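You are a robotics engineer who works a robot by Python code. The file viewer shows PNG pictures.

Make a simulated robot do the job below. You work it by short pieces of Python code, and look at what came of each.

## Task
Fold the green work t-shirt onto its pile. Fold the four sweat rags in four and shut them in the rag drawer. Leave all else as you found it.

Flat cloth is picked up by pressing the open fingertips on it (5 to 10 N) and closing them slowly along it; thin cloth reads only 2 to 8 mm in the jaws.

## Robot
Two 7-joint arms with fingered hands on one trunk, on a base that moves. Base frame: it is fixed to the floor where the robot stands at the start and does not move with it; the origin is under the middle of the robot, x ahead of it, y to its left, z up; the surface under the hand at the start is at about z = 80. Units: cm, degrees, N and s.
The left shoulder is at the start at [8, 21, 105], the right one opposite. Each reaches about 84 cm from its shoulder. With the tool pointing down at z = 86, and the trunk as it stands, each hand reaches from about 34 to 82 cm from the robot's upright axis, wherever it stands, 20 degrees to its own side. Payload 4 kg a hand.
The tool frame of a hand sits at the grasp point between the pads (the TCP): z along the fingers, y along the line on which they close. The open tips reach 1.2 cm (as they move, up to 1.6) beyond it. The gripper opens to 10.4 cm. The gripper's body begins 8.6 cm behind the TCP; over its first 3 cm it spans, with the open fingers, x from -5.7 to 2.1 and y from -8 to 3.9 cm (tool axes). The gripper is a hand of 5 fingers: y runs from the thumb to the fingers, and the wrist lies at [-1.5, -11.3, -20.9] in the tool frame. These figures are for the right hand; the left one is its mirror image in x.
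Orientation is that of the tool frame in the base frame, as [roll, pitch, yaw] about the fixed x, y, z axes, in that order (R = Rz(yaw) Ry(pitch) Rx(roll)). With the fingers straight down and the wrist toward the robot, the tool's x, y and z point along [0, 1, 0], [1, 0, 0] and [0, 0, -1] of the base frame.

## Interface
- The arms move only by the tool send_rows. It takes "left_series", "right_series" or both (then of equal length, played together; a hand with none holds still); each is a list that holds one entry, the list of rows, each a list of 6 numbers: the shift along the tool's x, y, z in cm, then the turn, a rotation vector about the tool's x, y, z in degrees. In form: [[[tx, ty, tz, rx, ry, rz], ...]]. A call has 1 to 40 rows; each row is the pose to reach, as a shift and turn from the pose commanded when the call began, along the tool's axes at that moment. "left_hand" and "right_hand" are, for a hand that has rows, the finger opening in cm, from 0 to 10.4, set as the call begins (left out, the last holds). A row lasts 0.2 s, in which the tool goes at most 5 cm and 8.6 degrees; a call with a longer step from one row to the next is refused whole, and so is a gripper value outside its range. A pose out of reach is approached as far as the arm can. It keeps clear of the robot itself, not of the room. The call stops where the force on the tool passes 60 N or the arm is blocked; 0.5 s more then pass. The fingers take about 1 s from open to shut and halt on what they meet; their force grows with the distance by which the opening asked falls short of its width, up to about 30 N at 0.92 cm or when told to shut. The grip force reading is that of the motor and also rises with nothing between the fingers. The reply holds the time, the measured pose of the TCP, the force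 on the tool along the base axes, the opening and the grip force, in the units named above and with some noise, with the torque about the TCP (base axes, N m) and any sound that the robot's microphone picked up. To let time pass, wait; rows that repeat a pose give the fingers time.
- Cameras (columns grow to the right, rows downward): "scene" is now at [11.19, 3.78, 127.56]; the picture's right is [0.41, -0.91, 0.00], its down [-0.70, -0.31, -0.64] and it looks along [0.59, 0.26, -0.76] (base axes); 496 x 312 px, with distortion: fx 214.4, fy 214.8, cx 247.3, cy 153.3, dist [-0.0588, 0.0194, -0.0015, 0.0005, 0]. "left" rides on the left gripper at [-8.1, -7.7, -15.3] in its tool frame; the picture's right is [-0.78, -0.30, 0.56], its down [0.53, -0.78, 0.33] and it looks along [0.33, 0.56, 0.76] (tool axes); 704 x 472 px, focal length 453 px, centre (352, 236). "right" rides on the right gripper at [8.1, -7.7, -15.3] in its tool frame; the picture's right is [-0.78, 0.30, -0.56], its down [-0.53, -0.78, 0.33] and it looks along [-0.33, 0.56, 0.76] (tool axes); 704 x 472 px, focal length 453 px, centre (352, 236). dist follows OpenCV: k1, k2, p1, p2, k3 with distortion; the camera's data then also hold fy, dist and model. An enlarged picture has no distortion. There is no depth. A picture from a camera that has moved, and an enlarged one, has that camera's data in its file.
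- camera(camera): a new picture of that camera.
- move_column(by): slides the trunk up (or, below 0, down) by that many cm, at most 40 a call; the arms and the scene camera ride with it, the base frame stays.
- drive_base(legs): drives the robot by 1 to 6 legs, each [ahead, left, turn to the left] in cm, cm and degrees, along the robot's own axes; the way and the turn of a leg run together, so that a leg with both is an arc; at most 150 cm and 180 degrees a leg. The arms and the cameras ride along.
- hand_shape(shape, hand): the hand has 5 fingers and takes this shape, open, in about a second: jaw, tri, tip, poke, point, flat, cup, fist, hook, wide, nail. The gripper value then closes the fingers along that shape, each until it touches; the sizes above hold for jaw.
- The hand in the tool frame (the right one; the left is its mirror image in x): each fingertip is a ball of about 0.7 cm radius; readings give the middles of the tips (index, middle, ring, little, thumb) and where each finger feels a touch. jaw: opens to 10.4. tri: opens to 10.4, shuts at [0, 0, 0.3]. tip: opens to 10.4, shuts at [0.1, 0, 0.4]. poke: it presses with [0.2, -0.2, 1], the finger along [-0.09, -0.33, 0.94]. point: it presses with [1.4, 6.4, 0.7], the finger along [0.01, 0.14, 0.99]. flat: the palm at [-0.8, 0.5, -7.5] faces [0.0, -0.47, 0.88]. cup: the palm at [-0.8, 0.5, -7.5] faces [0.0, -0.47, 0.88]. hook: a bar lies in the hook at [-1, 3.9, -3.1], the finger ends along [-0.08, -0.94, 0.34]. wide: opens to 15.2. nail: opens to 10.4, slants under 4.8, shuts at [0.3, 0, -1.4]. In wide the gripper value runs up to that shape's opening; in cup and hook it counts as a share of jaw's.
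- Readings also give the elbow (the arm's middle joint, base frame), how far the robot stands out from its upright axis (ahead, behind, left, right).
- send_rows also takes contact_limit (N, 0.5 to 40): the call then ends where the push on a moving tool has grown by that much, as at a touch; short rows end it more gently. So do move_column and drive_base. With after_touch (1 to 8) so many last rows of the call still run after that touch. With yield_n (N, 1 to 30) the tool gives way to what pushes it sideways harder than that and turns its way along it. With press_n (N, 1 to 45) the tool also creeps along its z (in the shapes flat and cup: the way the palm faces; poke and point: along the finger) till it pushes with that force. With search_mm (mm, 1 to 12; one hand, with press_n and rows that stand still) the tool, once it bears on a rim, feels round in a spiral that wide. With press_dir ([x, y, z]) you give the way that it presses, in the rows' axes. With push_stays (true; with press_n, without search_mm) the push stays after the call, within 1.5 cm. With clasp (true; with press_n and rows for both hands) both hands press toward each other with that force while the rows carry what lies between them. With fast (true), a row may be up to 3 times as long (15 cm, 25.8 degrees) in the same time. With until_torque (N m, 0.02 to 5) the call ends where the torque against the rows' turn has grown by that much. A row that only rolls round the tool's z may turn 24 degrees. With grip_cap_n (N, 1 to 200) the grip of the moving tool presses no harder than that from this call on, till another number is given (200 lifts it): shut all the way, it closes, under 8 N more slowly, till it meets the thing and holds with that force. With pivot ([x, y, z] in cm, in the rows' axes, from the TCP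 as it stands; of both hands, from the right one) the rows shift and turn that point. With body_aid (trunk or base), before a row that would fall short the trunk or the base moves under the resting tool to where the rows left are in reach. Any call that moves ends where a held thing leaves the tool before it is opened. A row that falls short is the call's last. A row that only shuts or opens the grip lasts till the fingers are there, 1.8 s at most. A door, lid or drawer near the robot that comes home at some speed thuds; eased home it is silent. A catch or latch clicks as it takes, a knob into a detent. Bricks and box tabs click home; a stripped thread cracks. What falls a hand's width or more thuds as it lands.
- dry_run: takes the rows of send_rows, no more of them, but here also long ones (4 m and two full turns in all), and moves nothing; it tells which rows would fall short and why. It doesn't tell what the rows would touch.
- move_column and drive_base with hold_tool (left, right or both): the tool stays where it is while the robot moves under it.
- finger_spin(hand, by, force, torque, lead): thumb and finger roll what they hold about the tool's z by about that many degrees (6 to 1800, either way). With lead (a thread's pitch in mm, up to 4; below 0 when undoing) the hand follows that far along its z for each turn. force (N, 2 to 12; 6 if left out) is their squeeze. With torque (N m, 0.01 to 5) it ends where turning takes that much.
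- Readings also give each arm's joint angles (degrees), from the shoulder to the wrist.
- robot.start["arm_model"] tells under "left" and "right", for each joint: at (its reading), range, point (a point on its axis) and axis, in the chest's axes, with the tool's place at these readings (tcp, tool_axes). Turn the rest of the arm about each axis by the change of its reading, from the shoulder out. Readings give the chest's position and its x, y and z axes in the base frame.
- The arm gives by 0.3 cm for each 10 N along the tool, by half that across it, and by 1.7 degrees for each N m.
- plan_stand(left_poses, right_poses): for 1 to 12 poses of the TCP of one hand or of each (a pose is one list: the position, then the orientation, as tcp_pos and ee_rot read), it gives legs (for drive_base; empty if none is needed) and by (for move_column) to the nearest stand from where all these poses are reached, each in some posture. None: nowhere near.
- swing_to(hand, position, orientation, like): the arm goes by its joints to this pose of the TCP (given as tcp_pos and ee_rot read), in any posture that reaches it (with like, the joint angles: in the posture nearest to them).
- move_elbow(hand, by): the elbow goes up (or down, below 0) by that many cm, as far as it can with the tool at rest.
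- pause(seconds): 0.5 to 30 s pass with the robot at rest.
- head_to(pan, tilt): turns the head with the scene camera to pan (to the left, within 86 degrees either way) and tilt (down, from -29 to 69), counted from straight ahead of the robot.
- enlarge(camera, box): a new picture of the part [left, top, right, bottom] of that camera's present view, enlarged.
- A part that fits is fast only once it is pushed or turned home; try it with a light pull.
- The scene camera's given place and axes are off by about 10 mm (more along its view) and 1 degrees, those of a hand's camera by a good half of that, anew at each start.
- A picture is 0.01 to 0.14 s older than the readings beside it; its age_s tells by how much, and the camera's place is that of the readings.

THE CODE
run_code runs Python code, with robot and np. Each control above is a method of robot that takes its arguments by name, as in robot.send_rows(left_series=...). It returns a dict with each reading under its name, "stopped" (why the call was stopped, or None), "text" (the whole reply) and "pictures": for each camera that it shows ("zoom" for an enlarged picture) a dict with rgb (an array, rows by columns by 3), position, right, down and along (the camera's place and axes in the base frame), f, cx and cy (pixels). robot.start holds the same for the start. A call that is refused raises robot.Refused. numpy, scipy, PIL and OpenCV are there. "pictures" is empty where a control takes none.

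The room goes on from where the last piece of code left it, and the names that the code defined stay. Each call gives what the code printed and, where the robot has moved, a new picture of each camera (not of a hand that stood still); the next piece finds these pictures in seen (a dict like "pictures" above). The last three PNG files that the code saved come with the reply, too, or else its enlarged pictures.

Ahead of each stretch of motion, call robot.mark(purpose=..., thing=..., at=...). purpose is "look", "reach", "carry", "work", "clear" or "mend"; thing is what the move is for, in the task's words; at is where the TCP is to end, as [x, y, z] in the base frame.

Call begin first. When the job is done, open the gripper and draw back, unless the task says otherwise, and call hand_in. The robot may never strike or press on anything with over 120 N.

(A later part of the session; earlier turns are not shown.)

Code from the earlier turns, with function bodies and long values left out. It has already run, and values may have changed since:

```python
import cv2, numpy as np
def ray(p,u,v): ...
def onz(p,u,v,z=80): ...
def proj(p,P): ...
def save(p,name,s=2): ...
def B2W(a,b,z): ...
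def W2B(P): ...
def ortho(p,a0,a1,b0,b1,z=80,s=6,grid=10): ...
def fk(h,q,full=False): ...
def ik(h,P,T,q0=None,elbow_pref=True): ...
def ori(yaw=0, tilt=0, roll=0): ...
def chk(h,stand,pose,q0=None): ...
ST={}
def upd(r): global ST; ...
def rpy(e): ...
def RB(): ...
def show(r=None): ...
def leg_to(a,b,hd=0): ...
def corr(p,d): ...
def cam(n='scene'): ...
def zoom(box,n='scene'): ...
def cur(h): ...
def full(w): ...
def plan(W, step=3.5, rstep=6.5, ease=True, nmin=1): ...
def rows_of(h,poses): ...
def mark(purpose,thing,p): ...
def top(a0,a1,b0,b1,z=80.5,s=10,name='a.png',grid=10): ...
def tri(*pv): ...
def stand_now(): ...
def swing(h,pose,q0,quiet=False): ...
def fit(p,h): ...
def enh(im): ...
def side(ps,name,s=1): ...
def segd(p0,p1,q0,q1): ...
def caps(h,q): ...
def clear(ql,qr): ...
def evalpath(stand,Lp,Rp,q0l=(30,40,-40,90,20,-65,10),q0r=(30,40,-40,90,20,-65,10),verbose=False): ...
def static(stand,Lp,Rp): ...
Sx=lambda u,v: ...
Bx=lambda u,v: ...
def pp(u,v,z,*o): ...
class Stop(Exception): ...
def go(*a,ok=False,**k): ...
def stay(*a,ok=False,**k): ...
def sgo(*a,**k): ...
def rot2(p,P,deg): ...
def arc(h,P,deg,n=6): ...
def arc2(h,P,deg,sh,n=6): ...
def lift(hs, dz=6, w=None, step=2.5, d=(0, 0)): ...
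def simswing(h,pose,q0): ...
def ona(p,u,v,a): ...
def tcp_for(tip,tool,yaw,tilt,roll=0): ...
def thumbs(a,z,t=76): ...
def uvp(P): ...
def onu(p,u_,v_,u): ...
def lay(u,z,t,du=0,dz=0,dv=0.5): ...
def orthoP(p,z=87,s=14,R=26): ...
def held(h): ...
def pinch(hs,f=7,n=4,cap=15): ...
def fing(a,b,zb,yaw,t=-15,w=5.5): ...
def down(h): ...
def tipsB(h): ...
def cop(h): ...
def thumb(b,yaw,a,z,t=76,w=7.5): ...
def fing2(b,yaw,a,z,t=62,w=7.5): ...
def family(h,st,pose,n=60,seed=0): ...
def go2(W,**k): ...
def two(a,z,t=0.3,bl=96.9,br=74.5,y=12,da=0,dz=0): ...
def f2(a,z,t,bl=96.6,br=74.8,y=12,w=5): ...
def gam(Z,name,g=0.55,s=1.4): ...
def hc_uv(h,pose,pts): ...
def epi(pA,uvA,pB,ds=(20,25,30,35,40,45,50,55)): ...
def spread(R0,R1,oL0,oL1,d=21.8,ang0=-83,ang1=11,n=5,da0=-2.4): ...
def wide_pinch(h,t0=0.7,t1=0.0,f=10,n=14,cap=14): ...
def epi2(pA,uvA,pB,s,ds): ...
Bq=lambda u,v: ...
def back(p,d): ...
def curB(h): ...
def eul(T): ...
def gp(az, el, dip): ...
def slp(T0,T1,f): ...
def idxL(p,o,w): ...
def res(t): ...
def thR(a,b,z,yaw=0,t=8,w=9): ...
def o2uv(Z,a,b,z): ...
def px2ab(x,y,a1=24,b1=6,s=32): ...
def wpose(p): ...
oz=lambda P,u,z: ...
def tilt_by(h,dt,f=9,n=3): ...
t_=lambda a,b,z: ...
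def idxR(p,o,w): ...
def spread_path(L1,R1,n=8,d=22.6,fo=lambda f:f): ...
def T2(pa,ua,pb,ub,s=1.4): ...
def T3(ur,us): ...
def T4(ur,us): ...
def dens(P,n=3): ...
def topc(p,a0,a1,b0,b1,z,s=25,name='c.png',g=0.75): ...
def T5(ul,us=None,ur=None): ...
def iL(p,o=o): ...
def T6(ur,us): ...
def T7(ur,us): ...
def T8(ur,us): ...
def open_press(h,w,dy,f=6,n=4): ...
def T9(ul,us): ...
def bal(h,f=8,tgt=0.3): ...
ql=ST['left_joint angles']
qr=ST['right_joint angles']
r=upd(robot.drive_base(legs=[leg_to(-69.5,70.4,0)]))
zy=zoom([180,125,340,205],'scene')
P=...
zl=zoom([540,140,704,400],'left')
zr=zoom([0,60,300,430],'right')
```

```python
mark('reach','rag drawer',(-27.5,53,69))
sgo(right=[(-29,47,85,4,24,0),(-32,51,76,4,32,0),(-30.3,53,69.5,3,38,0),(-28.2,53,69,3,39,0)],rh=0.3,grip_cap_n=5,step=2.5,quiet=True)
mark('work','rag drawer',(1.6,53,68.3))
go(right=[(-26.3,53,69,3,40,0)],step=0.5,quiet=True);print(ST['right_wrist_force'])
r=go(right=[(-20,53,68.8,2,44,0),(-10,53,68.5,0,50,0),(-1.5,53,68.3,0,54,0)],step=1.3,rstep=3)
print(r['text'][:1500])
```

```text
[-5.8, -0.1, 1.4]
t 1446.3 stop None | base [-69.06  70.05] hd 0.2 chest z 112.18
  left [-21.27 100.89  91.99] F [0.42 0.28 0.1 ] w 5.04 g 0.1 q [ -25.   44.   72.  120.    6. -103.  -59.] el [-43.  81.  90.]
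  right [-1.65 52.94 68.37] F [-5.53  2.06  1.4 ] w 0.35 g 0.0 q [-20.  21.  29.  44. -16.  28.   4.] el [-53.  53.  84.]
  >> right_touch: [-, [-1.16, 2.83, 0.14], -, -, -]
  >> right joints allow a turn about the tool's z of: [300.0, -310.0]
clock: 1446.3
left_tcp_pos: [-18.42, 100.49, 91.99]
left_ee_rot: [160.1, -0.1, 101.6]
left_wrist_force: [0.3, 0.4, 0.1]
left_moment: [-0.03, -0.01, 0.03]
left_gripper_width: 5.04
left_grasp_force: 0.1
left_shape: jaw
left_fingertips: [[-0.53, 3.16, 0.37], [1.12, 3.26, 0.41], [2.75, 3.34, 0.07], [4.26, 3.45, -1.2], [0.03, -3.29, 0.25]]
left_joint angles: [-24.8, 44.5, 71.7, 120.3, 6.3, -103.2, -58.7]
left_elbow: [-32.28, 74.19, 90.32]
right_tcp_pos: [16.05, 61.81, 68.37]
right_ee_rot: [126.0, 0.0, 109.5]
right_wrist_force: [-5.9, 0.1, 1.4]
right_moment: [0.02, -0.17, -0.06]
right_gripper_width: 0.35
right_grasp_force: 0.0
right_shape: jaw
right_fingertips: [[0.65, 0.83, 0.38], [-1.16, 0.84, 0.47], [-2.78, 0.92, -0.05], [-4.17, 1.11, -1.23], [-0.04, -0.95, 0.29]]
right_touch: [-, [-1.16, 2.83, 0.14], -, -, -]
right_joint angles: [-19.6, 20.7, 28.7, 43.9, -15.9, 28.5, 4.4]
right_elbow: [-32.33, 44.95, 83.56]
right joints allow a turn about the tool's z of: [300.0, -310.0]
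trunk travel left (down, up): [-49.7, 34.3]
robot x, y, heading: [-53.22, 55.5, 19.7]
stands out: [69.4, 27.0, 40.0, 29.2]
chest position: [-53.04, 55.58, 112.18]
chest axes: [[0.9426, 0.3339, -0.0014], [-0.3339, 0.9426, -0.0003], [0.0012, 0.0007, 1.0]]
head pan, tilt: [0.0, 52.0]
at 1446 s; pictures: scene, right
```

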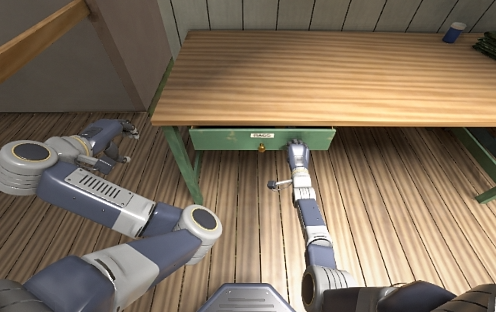

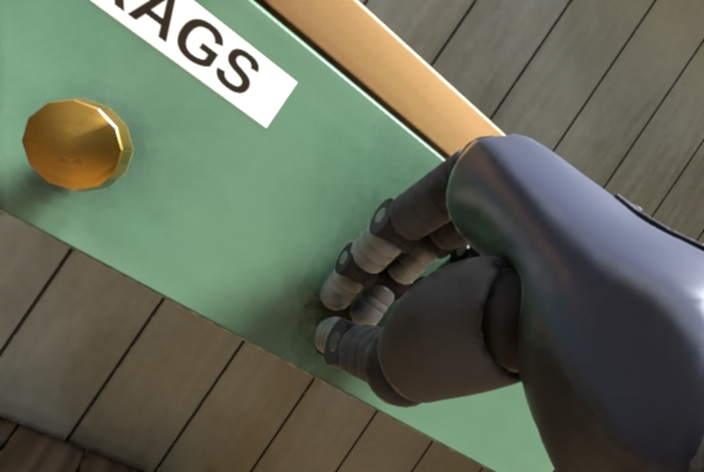

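```python
r=go(right=[(2.2,53,68.3,0,54,0)],step=0.3,contact_limit=6,ok=True)
print(r['stopped'],[l for l in r['text'].split('\n') if 'sound' in l.lower() or 'click' in l.lower() or 'thud' in l.lower()])
P_,T_=cur('right');print([np.round(W2B(P_+T_@np.array(t)),2) for t in ST['right_touch'] if t is not None],ST['right_wrist_force'])
```

```text
t 1449.7 stop stopped in row 15 (right hand): the force on the tool changed by as much as was asked; the commanded pose now lies on the row's line, as far along as the tool got | base [-69.06  70.06] hd 0.2 chest z 112.18
  left [-21.27 100.87  92.  ] F [0.44 0.06 0.9 ] w 5.04 g 0.2 q [ -25.   44.   72.  120.    6. -103.  -59.] el [-43.  81.  90.]
  right [ 1.36 52.99 68.23] F [-7.63 -0.28  0.7 ] w 0.26 g 0.1 q [-15.  28.  28.  33. -18.  32.   3.] el [-49.  53.  85.]
  >> right_touch: [-, [-1.12, 2.73, 0.11], -, -, -]
  >> right joints allow a turn about the tool's z of: [300.0, -310.0]
  >> heard: thud
  >> stopped in row 15 (right hand): the force on the tool changed by as much as was asked; the commanded pose now lies on the row's line, as far along as the tool got
stopped in row 15 (right hand): the force on the tool changed by as much as was asked; the commanded pose now lies on the row's line, as far along as the tool got ['heard: thud']
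[array([ 3.23, 51.86, 70.32])] [-7.1, -2.8, 0.7]
at 1450 s; pictures: scene, right
```

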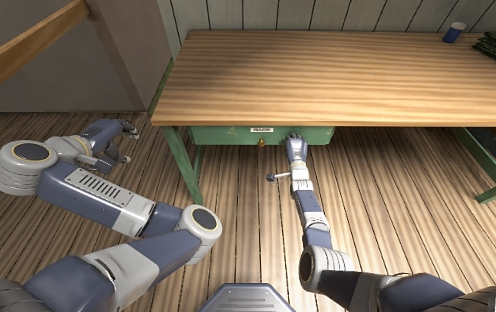

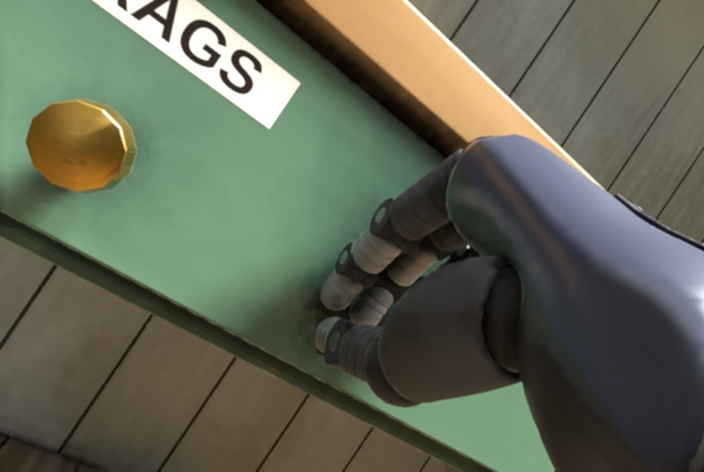

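```python
mark('clear','rag drawer',(-20,46,86))
sgo(right=[(-3,53,68.6,0,53,0)],step=1.5,quiet=True,ok=True)
sgo(right=[(-12,51,74,2,42,0),(-20,46,86,4,24,0)],rh=8,grip_cap_n=200,step=3,quiet=True,ok=True)
pr=cam('right');zk=zoom([235,115,295,160],'scene');gam(zk,'a.png',g=0.8,s=1.6)
zs=zoom([416,10,496,100],'scene');gam(zs,'b.png',g=0.6,s=1.8)
print(curB('right'),curB('left'),ST['left_gripper_width'],ST['right_gripper_width'])
```

```text
[-20.25  46.23  85.92   3.65  24.3    0.  ] [-21.14 100.87  92.02  -7.85  19.9    0.1 ] 5.04 8.12
at 1455 s; pictures: scene, right, a.png, b.png
```

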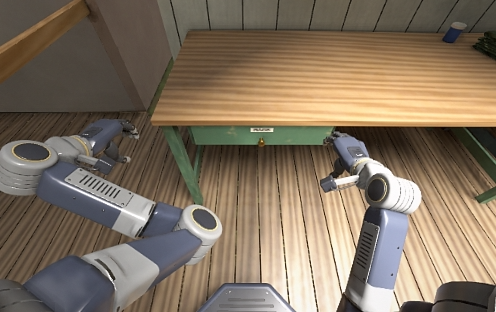

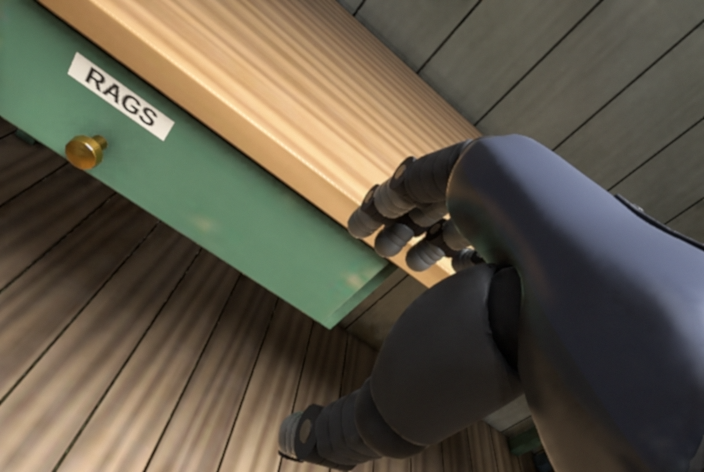

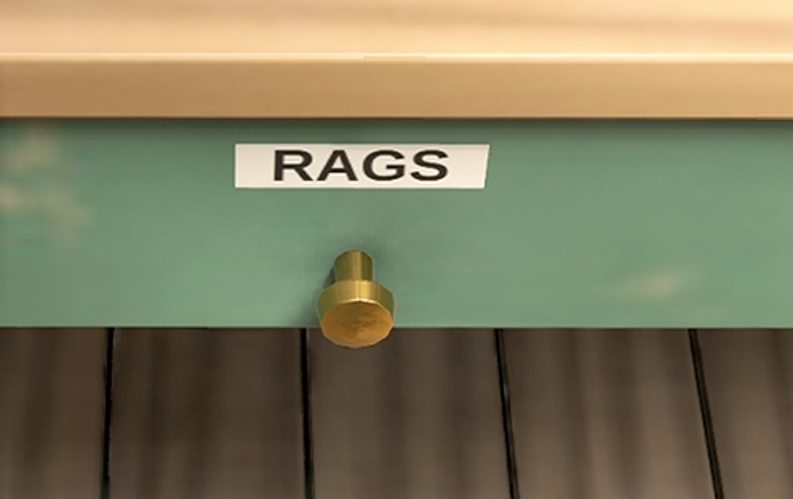

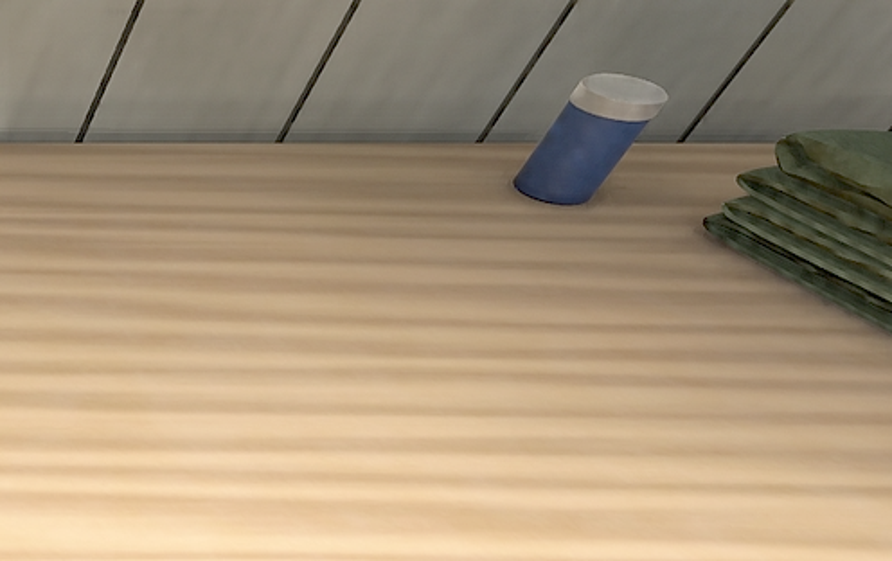

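```python
print(np.round(tri((pr,(80,153)),(zk,(357/1.6,325/1.6))),2),'start was (0.3,64.1,68.3)')
print(ST['left_wrist_force'], ST['right_wrist_force'])
```

```text
[-0.78 64.01 69.27  0.11] start was (0.3,64.1,68.3)
[0.5, 0.7, 0.0] [0.0, -0.5, 0.2]
at 1455 s; pictures: none, as the robot has not moved
```

```python
print(np.round(W2B(onz(zk,357/1.6,325/1.6,68.3)),2),np.round(W2B(onz(pr,80,153,68.3)),2))
# the same measure in the picture taken while the drawer was open, whose face the fingers met at -25.2 (knob at -27.9)
print(np.round(W2B(onz(zy,627/2.4,682/2.4,68.3)),2))
```

```text
[-0.07 63.98 68.3 ] [ 0.56 64.37 68.3 ]
[-27.27  64.06  68.3 ]
at 1455 s; pictures: none, as the robot has not moved
```

Request:
hand_in()

```text
Handed in.
```

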